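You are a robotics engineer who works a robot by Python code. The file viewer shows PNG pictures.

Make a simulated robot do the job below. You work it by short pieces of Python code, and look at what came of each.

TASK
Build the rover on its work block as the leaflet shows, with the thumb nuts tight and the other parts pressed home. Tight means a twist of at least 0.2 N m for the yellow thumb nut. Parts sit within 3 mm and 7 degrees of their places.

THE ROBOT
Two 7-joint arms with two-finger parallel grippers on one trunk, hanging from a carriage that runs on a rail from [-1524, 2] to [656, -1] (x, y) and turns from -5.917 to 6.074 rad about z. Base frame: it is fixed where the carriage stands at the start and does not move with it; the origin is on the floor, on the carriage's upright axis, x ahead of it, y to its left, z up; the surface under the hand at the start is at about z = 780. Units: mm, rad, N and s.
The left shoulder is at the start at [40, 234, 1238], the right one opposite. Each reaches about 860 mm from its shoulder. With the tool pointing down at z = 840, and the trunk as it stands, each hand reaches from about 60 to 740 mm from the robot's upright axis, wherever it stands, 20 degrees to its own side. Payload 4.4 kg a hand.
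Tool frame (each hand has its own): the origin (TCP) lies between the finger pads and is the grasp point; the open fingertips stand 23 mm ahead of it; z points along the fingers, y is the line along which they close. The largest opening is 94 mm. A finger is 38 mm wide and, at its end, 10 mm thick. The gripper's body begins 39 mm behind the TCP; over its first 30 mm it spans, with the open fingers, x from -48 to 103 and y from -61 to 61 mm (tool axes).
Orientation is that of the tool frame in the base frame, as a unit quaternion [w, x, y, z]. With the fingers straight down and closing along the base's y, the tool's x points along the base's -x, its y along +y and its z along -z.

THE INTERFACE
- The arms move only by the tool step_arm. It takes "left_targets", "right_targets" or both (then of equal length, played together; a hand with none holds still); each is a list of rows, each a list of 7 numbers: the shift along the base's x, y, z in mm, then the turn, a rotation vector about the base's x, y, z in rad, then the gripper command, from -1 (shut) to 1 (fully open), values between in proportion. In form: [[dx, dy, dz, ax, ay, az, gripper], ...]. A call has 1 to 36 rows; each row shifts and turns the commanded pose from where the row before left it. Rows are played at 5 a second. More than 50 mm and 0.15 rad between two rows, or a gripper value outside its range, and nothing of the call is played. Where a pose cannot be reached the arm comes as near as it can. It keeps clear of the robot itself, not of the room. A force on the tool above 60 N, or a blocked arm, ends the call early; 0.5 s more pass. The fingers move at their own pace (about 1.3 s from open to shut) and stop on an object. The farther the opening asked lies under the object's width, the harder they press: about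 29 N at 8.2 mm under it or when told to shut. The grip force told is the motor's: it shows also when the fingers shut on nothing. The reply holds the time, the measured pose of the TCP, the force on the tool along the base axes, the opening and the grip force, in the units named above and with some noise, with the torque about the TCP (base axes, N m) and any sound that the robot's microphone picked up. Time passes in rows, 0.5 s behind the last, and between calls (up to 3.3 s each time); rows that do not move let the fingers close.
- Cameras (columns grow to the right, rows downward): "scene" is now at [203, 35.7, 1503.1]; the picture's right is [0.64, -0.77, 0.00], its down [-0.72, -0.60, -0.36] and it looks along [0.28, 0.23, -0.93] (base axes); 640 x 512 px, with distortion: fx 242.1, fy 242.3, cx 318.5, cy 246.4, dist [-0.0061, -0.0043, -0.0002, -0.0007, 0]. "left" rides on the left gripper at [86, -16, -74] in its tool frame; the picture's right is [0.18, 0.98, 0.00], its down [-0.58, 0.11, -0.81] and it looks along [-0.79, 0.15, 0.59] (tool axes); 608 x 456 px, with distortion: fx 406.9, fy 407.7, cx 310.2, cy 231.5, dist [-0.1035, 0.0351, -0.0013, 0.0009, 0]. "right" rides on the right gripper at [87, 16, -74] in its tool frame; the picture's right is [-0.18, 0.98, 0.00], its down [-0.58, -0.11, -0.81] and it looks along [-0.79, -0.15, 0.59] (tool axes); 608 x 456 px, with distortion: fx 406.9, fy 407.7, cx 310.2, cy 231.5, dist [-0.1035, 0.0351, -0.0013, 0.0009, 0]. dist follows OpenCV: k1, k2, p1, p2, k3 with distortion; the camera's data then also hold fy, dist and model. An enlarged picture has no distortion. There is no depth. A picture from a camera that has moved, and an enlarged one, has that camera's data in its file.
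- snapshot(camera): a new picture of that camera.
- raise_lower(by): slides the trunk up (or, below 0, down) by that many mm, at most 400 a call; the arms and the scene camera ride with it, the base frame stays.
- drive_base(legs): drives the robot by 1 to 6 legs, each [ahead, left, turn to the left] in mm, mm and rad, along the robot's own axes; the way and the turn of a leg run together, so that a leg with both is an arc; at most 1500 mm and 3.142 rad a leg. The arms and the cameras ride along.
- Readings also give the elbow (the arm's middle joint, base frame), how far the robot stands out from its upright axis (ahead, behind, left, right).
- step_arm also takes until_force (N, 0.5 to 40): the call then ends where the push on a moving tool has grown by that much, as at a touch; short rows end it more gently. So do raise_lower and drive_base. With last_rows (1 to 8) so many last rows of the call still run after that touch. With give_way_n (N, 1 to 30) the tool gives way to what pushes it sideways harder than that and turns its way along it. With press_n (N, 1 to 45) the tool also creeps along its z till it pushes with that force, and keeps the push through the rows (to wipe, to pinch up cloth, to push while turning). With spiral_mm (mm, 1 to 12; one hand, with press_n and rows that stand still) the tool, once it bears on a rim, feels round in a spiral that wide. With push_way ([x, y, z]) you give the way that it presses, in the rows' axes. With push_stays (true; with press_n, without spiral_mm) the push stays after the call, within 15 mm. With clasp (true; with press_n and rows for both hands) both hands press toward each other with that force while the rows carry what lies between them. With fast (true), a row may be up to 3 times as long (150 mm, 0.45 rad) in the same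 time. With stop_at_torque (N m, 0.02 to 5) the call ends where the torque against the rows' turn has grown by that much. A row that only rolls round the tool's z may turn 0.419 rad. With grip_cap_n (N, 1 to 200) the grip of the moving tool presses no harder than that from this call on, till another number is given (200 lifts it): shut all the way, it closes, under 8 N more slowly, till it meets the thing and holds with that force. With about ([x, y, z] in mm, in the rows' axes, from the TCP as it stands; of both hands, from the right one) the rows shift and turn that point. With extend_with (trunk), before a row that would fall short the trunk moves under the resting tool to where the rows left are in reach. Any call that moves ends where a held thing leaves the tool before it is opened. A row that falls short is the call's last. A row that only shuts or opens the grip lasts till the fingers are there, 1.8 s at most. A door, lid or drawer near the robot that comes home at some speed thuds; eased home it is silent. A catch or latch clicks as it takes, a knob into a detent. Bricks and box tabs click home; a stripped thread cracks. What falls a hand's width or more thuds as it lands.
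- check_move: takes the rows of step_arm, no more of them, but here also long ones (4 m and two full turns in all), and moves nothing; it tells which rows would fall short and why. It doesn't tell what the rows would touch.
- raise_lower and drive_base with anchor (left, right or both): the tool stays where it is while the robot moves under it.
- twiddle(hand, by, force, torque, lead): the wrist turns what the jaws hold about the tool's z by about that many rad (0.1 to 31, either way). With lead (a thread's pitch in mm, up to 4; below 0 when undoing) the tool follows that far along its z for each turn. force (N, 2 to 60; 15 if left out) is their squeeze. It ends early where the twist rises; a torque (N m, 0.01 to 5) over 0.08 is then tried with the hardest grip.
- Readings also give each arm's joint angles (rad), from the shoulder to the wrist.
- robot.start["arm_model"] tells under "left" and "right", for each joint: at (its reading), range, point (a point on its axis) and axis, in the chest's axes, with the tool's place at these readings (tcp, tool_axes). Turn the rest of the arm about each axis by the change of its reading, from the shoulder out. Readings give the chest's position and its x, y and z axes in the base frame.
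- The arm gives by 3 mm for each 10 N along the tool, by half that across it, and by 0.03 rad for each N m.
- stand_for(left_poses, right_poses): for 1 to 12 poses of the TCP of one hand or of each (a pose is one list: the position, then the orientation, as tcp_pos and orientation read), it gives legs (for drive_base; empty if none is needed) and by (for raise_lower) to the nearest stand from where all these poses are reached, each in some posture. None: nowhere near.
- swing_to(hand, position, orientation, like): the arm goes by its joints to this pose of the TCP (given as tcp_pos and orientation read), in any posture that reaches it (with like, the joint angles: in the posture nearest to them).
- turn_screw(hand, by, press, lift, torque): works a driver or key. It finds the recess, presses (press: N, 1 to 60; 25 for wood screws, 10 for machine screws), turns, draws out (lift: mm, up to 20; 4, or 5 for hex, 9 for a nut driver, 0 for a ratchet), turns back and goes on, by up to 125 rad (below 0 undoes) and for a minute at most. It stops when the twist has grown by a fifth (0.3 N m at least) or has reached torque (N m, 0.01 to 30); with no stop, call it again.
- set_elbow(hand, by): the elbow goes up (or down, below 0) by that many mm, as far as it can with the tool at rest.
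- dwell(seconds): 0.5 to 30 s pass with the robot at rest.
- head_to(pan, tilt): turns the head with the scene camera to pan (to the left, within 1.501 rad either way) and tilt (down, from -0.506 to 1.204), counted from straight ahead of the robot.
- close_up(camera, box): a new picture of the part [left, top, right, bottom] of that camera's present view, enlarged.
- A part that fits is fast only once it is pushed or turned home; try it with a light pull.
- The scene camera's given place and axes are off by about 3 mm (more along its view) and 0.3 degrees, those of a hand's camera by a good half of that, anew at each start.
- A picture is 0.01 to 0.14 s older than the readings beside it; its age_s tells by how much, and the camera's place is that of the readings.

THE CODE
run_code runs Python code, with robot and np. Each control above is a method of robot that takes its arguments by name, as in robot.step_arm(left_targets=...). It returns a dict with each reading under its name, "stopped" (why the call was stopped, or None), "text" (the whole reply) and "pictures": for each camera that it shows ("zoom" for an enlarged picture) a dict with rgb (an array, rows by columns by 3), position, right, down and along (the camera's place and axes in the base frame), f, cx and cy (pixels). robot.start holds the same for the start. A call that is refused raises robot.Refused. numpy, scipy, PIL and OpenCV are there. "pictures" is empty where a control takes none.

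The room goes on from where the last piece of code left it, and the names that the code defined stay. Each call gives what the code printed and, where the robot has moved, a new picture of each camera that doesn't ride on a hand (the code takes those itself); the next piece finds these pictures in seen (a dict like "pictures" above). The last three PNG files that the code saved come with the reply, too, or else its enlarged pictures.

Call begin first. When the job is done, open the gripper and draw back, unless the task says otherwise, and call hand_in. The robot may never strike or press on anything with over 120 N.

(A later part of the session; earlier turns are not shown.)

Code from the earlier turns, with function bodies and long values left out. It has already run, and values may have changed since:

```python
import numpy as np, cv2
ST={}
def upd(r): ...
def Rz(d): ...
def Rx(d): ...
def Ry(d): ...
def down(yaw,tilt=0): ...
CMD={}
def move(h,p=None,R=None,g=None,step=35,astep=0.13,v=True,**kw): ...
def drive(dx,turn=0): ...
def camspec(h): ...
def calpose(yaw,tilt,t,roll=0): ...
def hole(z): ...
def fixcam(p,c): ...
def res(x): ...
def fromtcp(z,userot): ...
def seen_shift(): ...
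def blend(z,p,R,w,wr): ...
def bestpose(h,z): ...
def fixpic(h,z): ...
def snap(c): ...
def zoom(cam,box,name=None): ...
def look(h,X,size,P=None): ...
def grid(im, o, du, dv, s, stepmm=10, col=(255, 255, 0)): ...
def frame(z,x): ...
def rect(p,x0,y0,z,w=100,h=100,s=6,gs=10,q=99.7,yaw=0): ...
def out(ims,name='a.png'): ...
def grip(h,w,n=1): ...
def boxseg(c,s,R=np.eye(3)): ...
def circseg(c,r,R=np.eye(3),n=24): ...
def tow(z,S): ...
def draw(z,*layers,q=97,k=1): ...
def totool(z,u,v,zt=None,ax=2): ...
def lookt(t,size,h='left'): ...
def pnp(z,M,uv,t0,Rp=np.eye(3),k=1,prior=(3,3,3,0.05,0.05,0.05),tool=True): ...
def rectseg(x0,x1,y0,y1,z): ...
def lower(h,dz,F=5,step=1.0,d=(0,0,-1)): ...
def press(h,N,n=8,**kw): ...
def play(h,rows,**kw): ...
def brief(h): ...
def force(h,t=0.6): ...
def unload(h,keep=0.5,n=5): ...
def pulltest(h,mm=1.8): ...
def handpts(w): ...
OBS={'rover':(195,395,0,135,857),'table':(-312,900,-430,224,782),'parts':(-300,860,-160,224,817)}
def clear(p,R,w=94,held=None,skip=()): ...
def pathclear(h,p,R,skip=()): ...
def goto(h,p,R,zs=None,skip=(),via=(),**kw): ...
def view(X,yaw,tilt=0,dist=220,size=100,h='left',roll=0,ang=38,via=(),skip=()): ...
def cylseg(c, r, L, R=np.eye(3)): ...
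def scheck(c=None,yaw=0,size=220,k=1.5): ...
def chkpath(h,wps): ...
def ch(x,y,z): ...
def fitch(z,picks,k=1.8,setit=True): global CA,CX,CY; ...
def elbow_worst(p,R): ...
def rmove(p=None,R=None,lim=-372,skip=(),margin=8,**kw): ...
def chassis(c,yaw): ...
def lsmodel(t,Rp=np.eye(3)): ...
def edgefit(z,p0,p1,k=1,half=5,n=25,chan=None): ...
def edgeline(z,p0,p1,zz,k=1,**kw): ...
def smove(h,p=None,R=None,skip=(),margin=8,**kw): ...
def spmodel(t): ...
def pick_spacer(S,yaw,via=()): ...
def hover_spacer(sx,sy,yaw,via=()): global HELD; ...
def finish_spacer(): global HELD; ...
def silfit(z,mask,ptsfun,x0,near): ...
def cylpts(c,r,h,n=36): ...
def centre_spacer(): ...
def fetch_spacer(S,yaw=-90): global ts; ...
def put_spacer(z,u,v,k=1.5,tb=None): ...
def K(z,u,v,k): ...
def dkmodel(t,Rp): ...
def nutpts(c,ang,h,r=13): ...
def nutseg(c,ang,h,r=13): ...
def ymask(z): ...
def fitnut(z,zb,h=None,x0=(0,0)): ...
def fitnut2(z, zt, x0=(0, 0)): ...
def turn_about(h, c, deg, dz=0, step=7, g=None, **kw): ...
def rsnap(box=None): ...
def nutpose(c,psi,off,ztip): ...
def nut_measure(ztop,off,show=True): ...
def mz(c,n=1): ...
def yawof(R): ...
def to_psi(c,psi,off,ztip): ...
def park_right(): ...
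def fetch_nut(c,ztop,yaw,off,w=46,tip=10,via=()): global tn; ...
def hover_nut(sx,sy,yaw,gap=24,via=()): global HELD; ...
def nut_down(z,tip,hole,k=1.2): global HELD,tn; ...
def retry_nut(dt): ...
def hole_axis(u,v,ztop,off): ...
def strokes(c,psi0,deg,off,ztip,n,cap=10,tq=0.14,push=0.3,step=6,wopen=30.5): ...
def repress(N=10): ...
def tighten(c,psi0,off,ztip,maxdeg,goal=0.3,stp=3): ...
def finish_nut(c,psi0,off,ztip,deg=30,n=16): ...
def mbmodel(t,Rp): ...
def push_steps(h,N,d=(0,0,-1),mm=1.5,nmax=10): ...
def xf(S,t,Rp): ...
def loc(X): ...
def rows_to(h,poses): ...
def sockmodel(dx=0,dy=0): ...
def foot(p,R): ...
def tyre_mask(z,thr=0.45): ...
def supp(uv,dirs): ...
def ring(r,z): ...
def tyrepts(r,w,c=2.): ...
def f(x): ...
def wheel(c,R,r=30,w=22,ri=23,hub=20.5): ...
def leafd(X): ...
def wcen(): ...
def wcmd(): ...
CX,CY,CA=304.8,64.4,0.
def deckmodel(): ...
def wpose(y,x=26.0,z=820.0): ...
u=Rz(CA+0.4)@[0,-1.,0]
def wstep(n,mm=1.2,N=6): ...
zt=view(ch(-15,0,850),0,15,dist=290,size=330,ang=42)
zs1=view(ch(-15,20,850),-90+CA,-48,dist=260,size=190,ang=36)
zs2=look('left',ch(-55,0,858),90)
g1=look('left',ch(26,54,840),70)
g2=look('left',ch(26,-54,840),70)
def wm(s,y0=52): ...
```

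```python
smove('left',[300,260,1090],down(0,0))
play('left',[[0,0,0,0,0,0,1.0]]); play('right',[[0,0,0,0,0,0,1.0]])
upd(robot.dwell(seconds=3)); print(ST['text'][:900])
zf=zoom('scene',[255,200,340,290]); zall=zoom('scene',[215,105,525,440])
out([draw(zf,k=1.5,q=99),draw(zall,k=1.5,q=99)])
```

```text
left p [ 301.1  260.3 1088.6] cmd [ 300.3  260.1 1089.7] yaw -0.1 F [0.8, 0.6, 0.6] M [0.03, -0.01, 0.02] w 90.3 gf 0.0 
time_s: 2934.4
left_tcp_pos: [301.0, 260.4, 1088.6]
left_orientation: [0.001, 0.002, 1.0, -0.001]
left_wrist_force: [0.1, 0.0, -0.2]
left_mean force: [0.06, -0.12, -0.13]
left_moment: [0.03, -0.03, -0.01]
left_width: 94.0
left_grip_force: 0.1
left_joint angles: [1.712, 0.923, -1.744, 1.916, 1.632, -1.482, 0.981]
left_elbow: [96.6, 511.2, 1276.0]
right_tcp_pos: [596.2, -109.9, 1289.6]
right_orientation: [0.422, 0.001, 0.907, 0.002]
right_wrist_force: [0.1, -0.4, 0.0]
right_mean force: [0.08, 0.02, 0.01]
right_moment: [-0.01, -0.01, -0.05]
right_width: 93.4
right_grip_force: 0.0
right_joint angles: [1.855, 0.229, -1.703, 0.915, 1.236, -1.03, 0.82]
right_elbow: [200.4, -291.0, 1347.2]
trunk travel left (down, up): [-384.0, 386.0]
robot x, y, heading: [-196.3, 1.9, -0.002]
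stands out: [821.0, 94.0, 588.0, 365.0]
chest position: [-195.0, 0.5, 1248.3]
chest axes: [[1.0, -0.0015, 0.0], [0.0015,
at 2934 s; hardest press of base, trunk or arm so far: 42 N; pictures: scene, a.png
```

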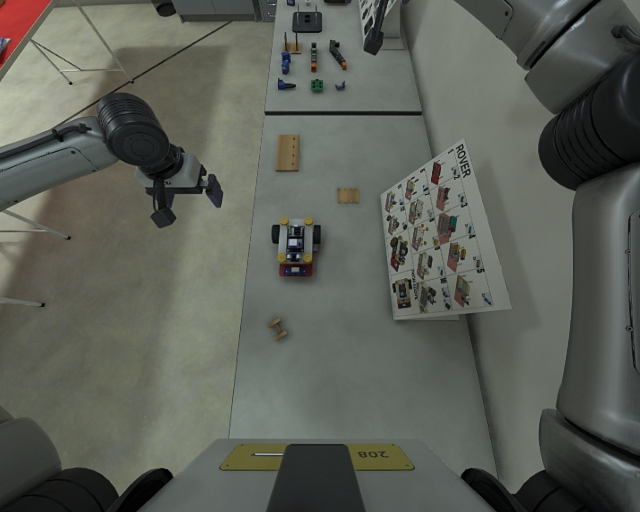

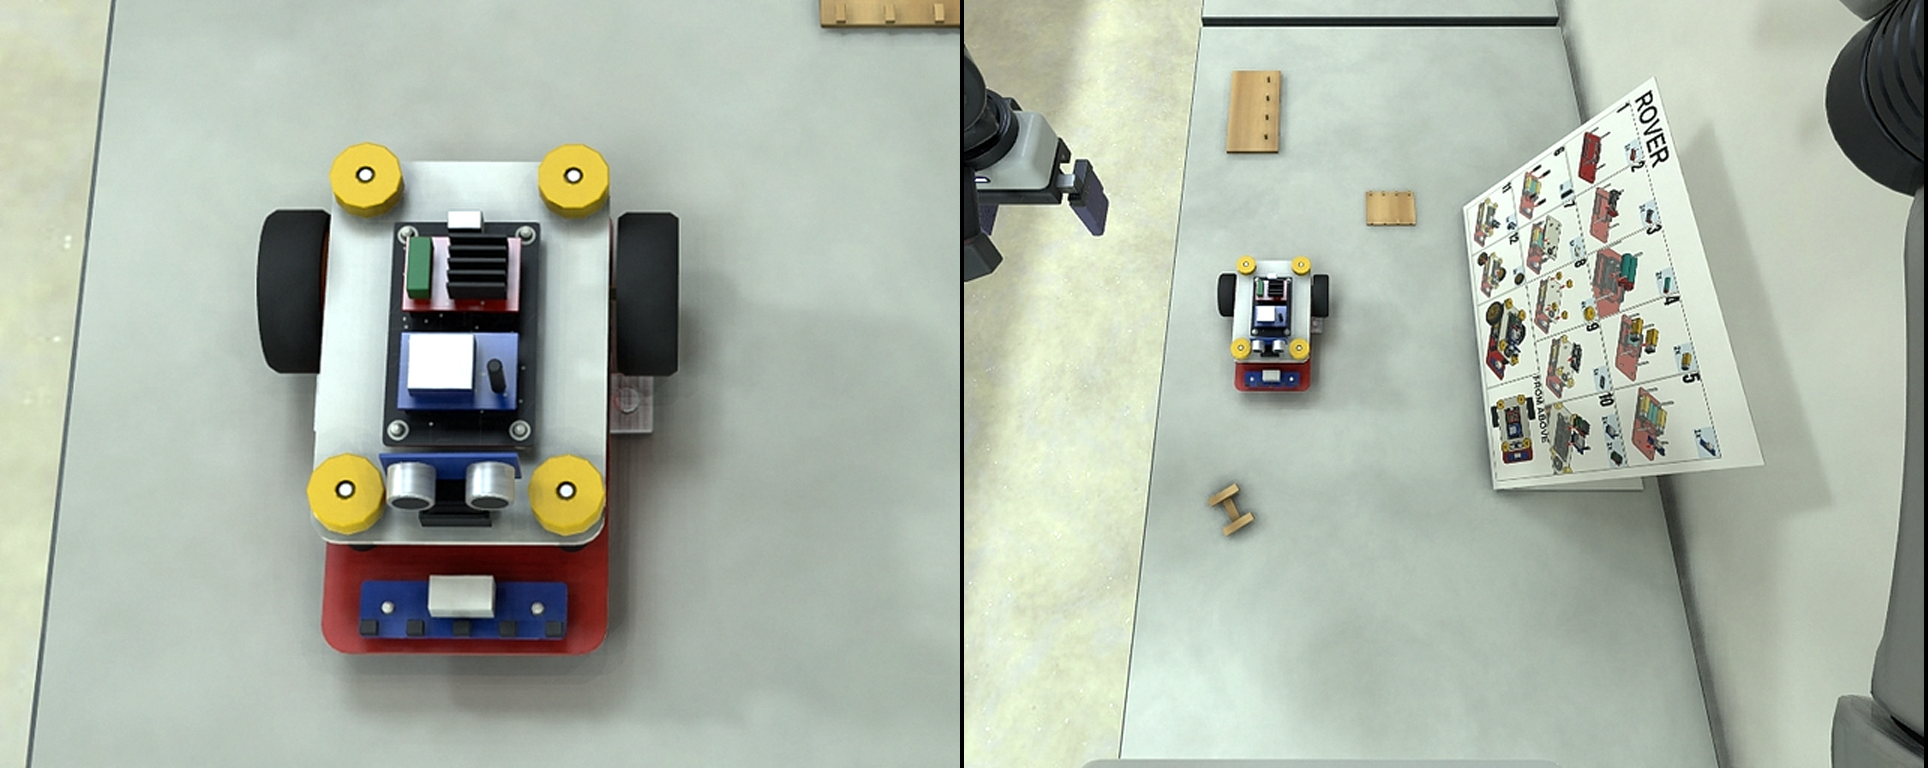

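Request:
hand_in()

```text
Handed in.
```

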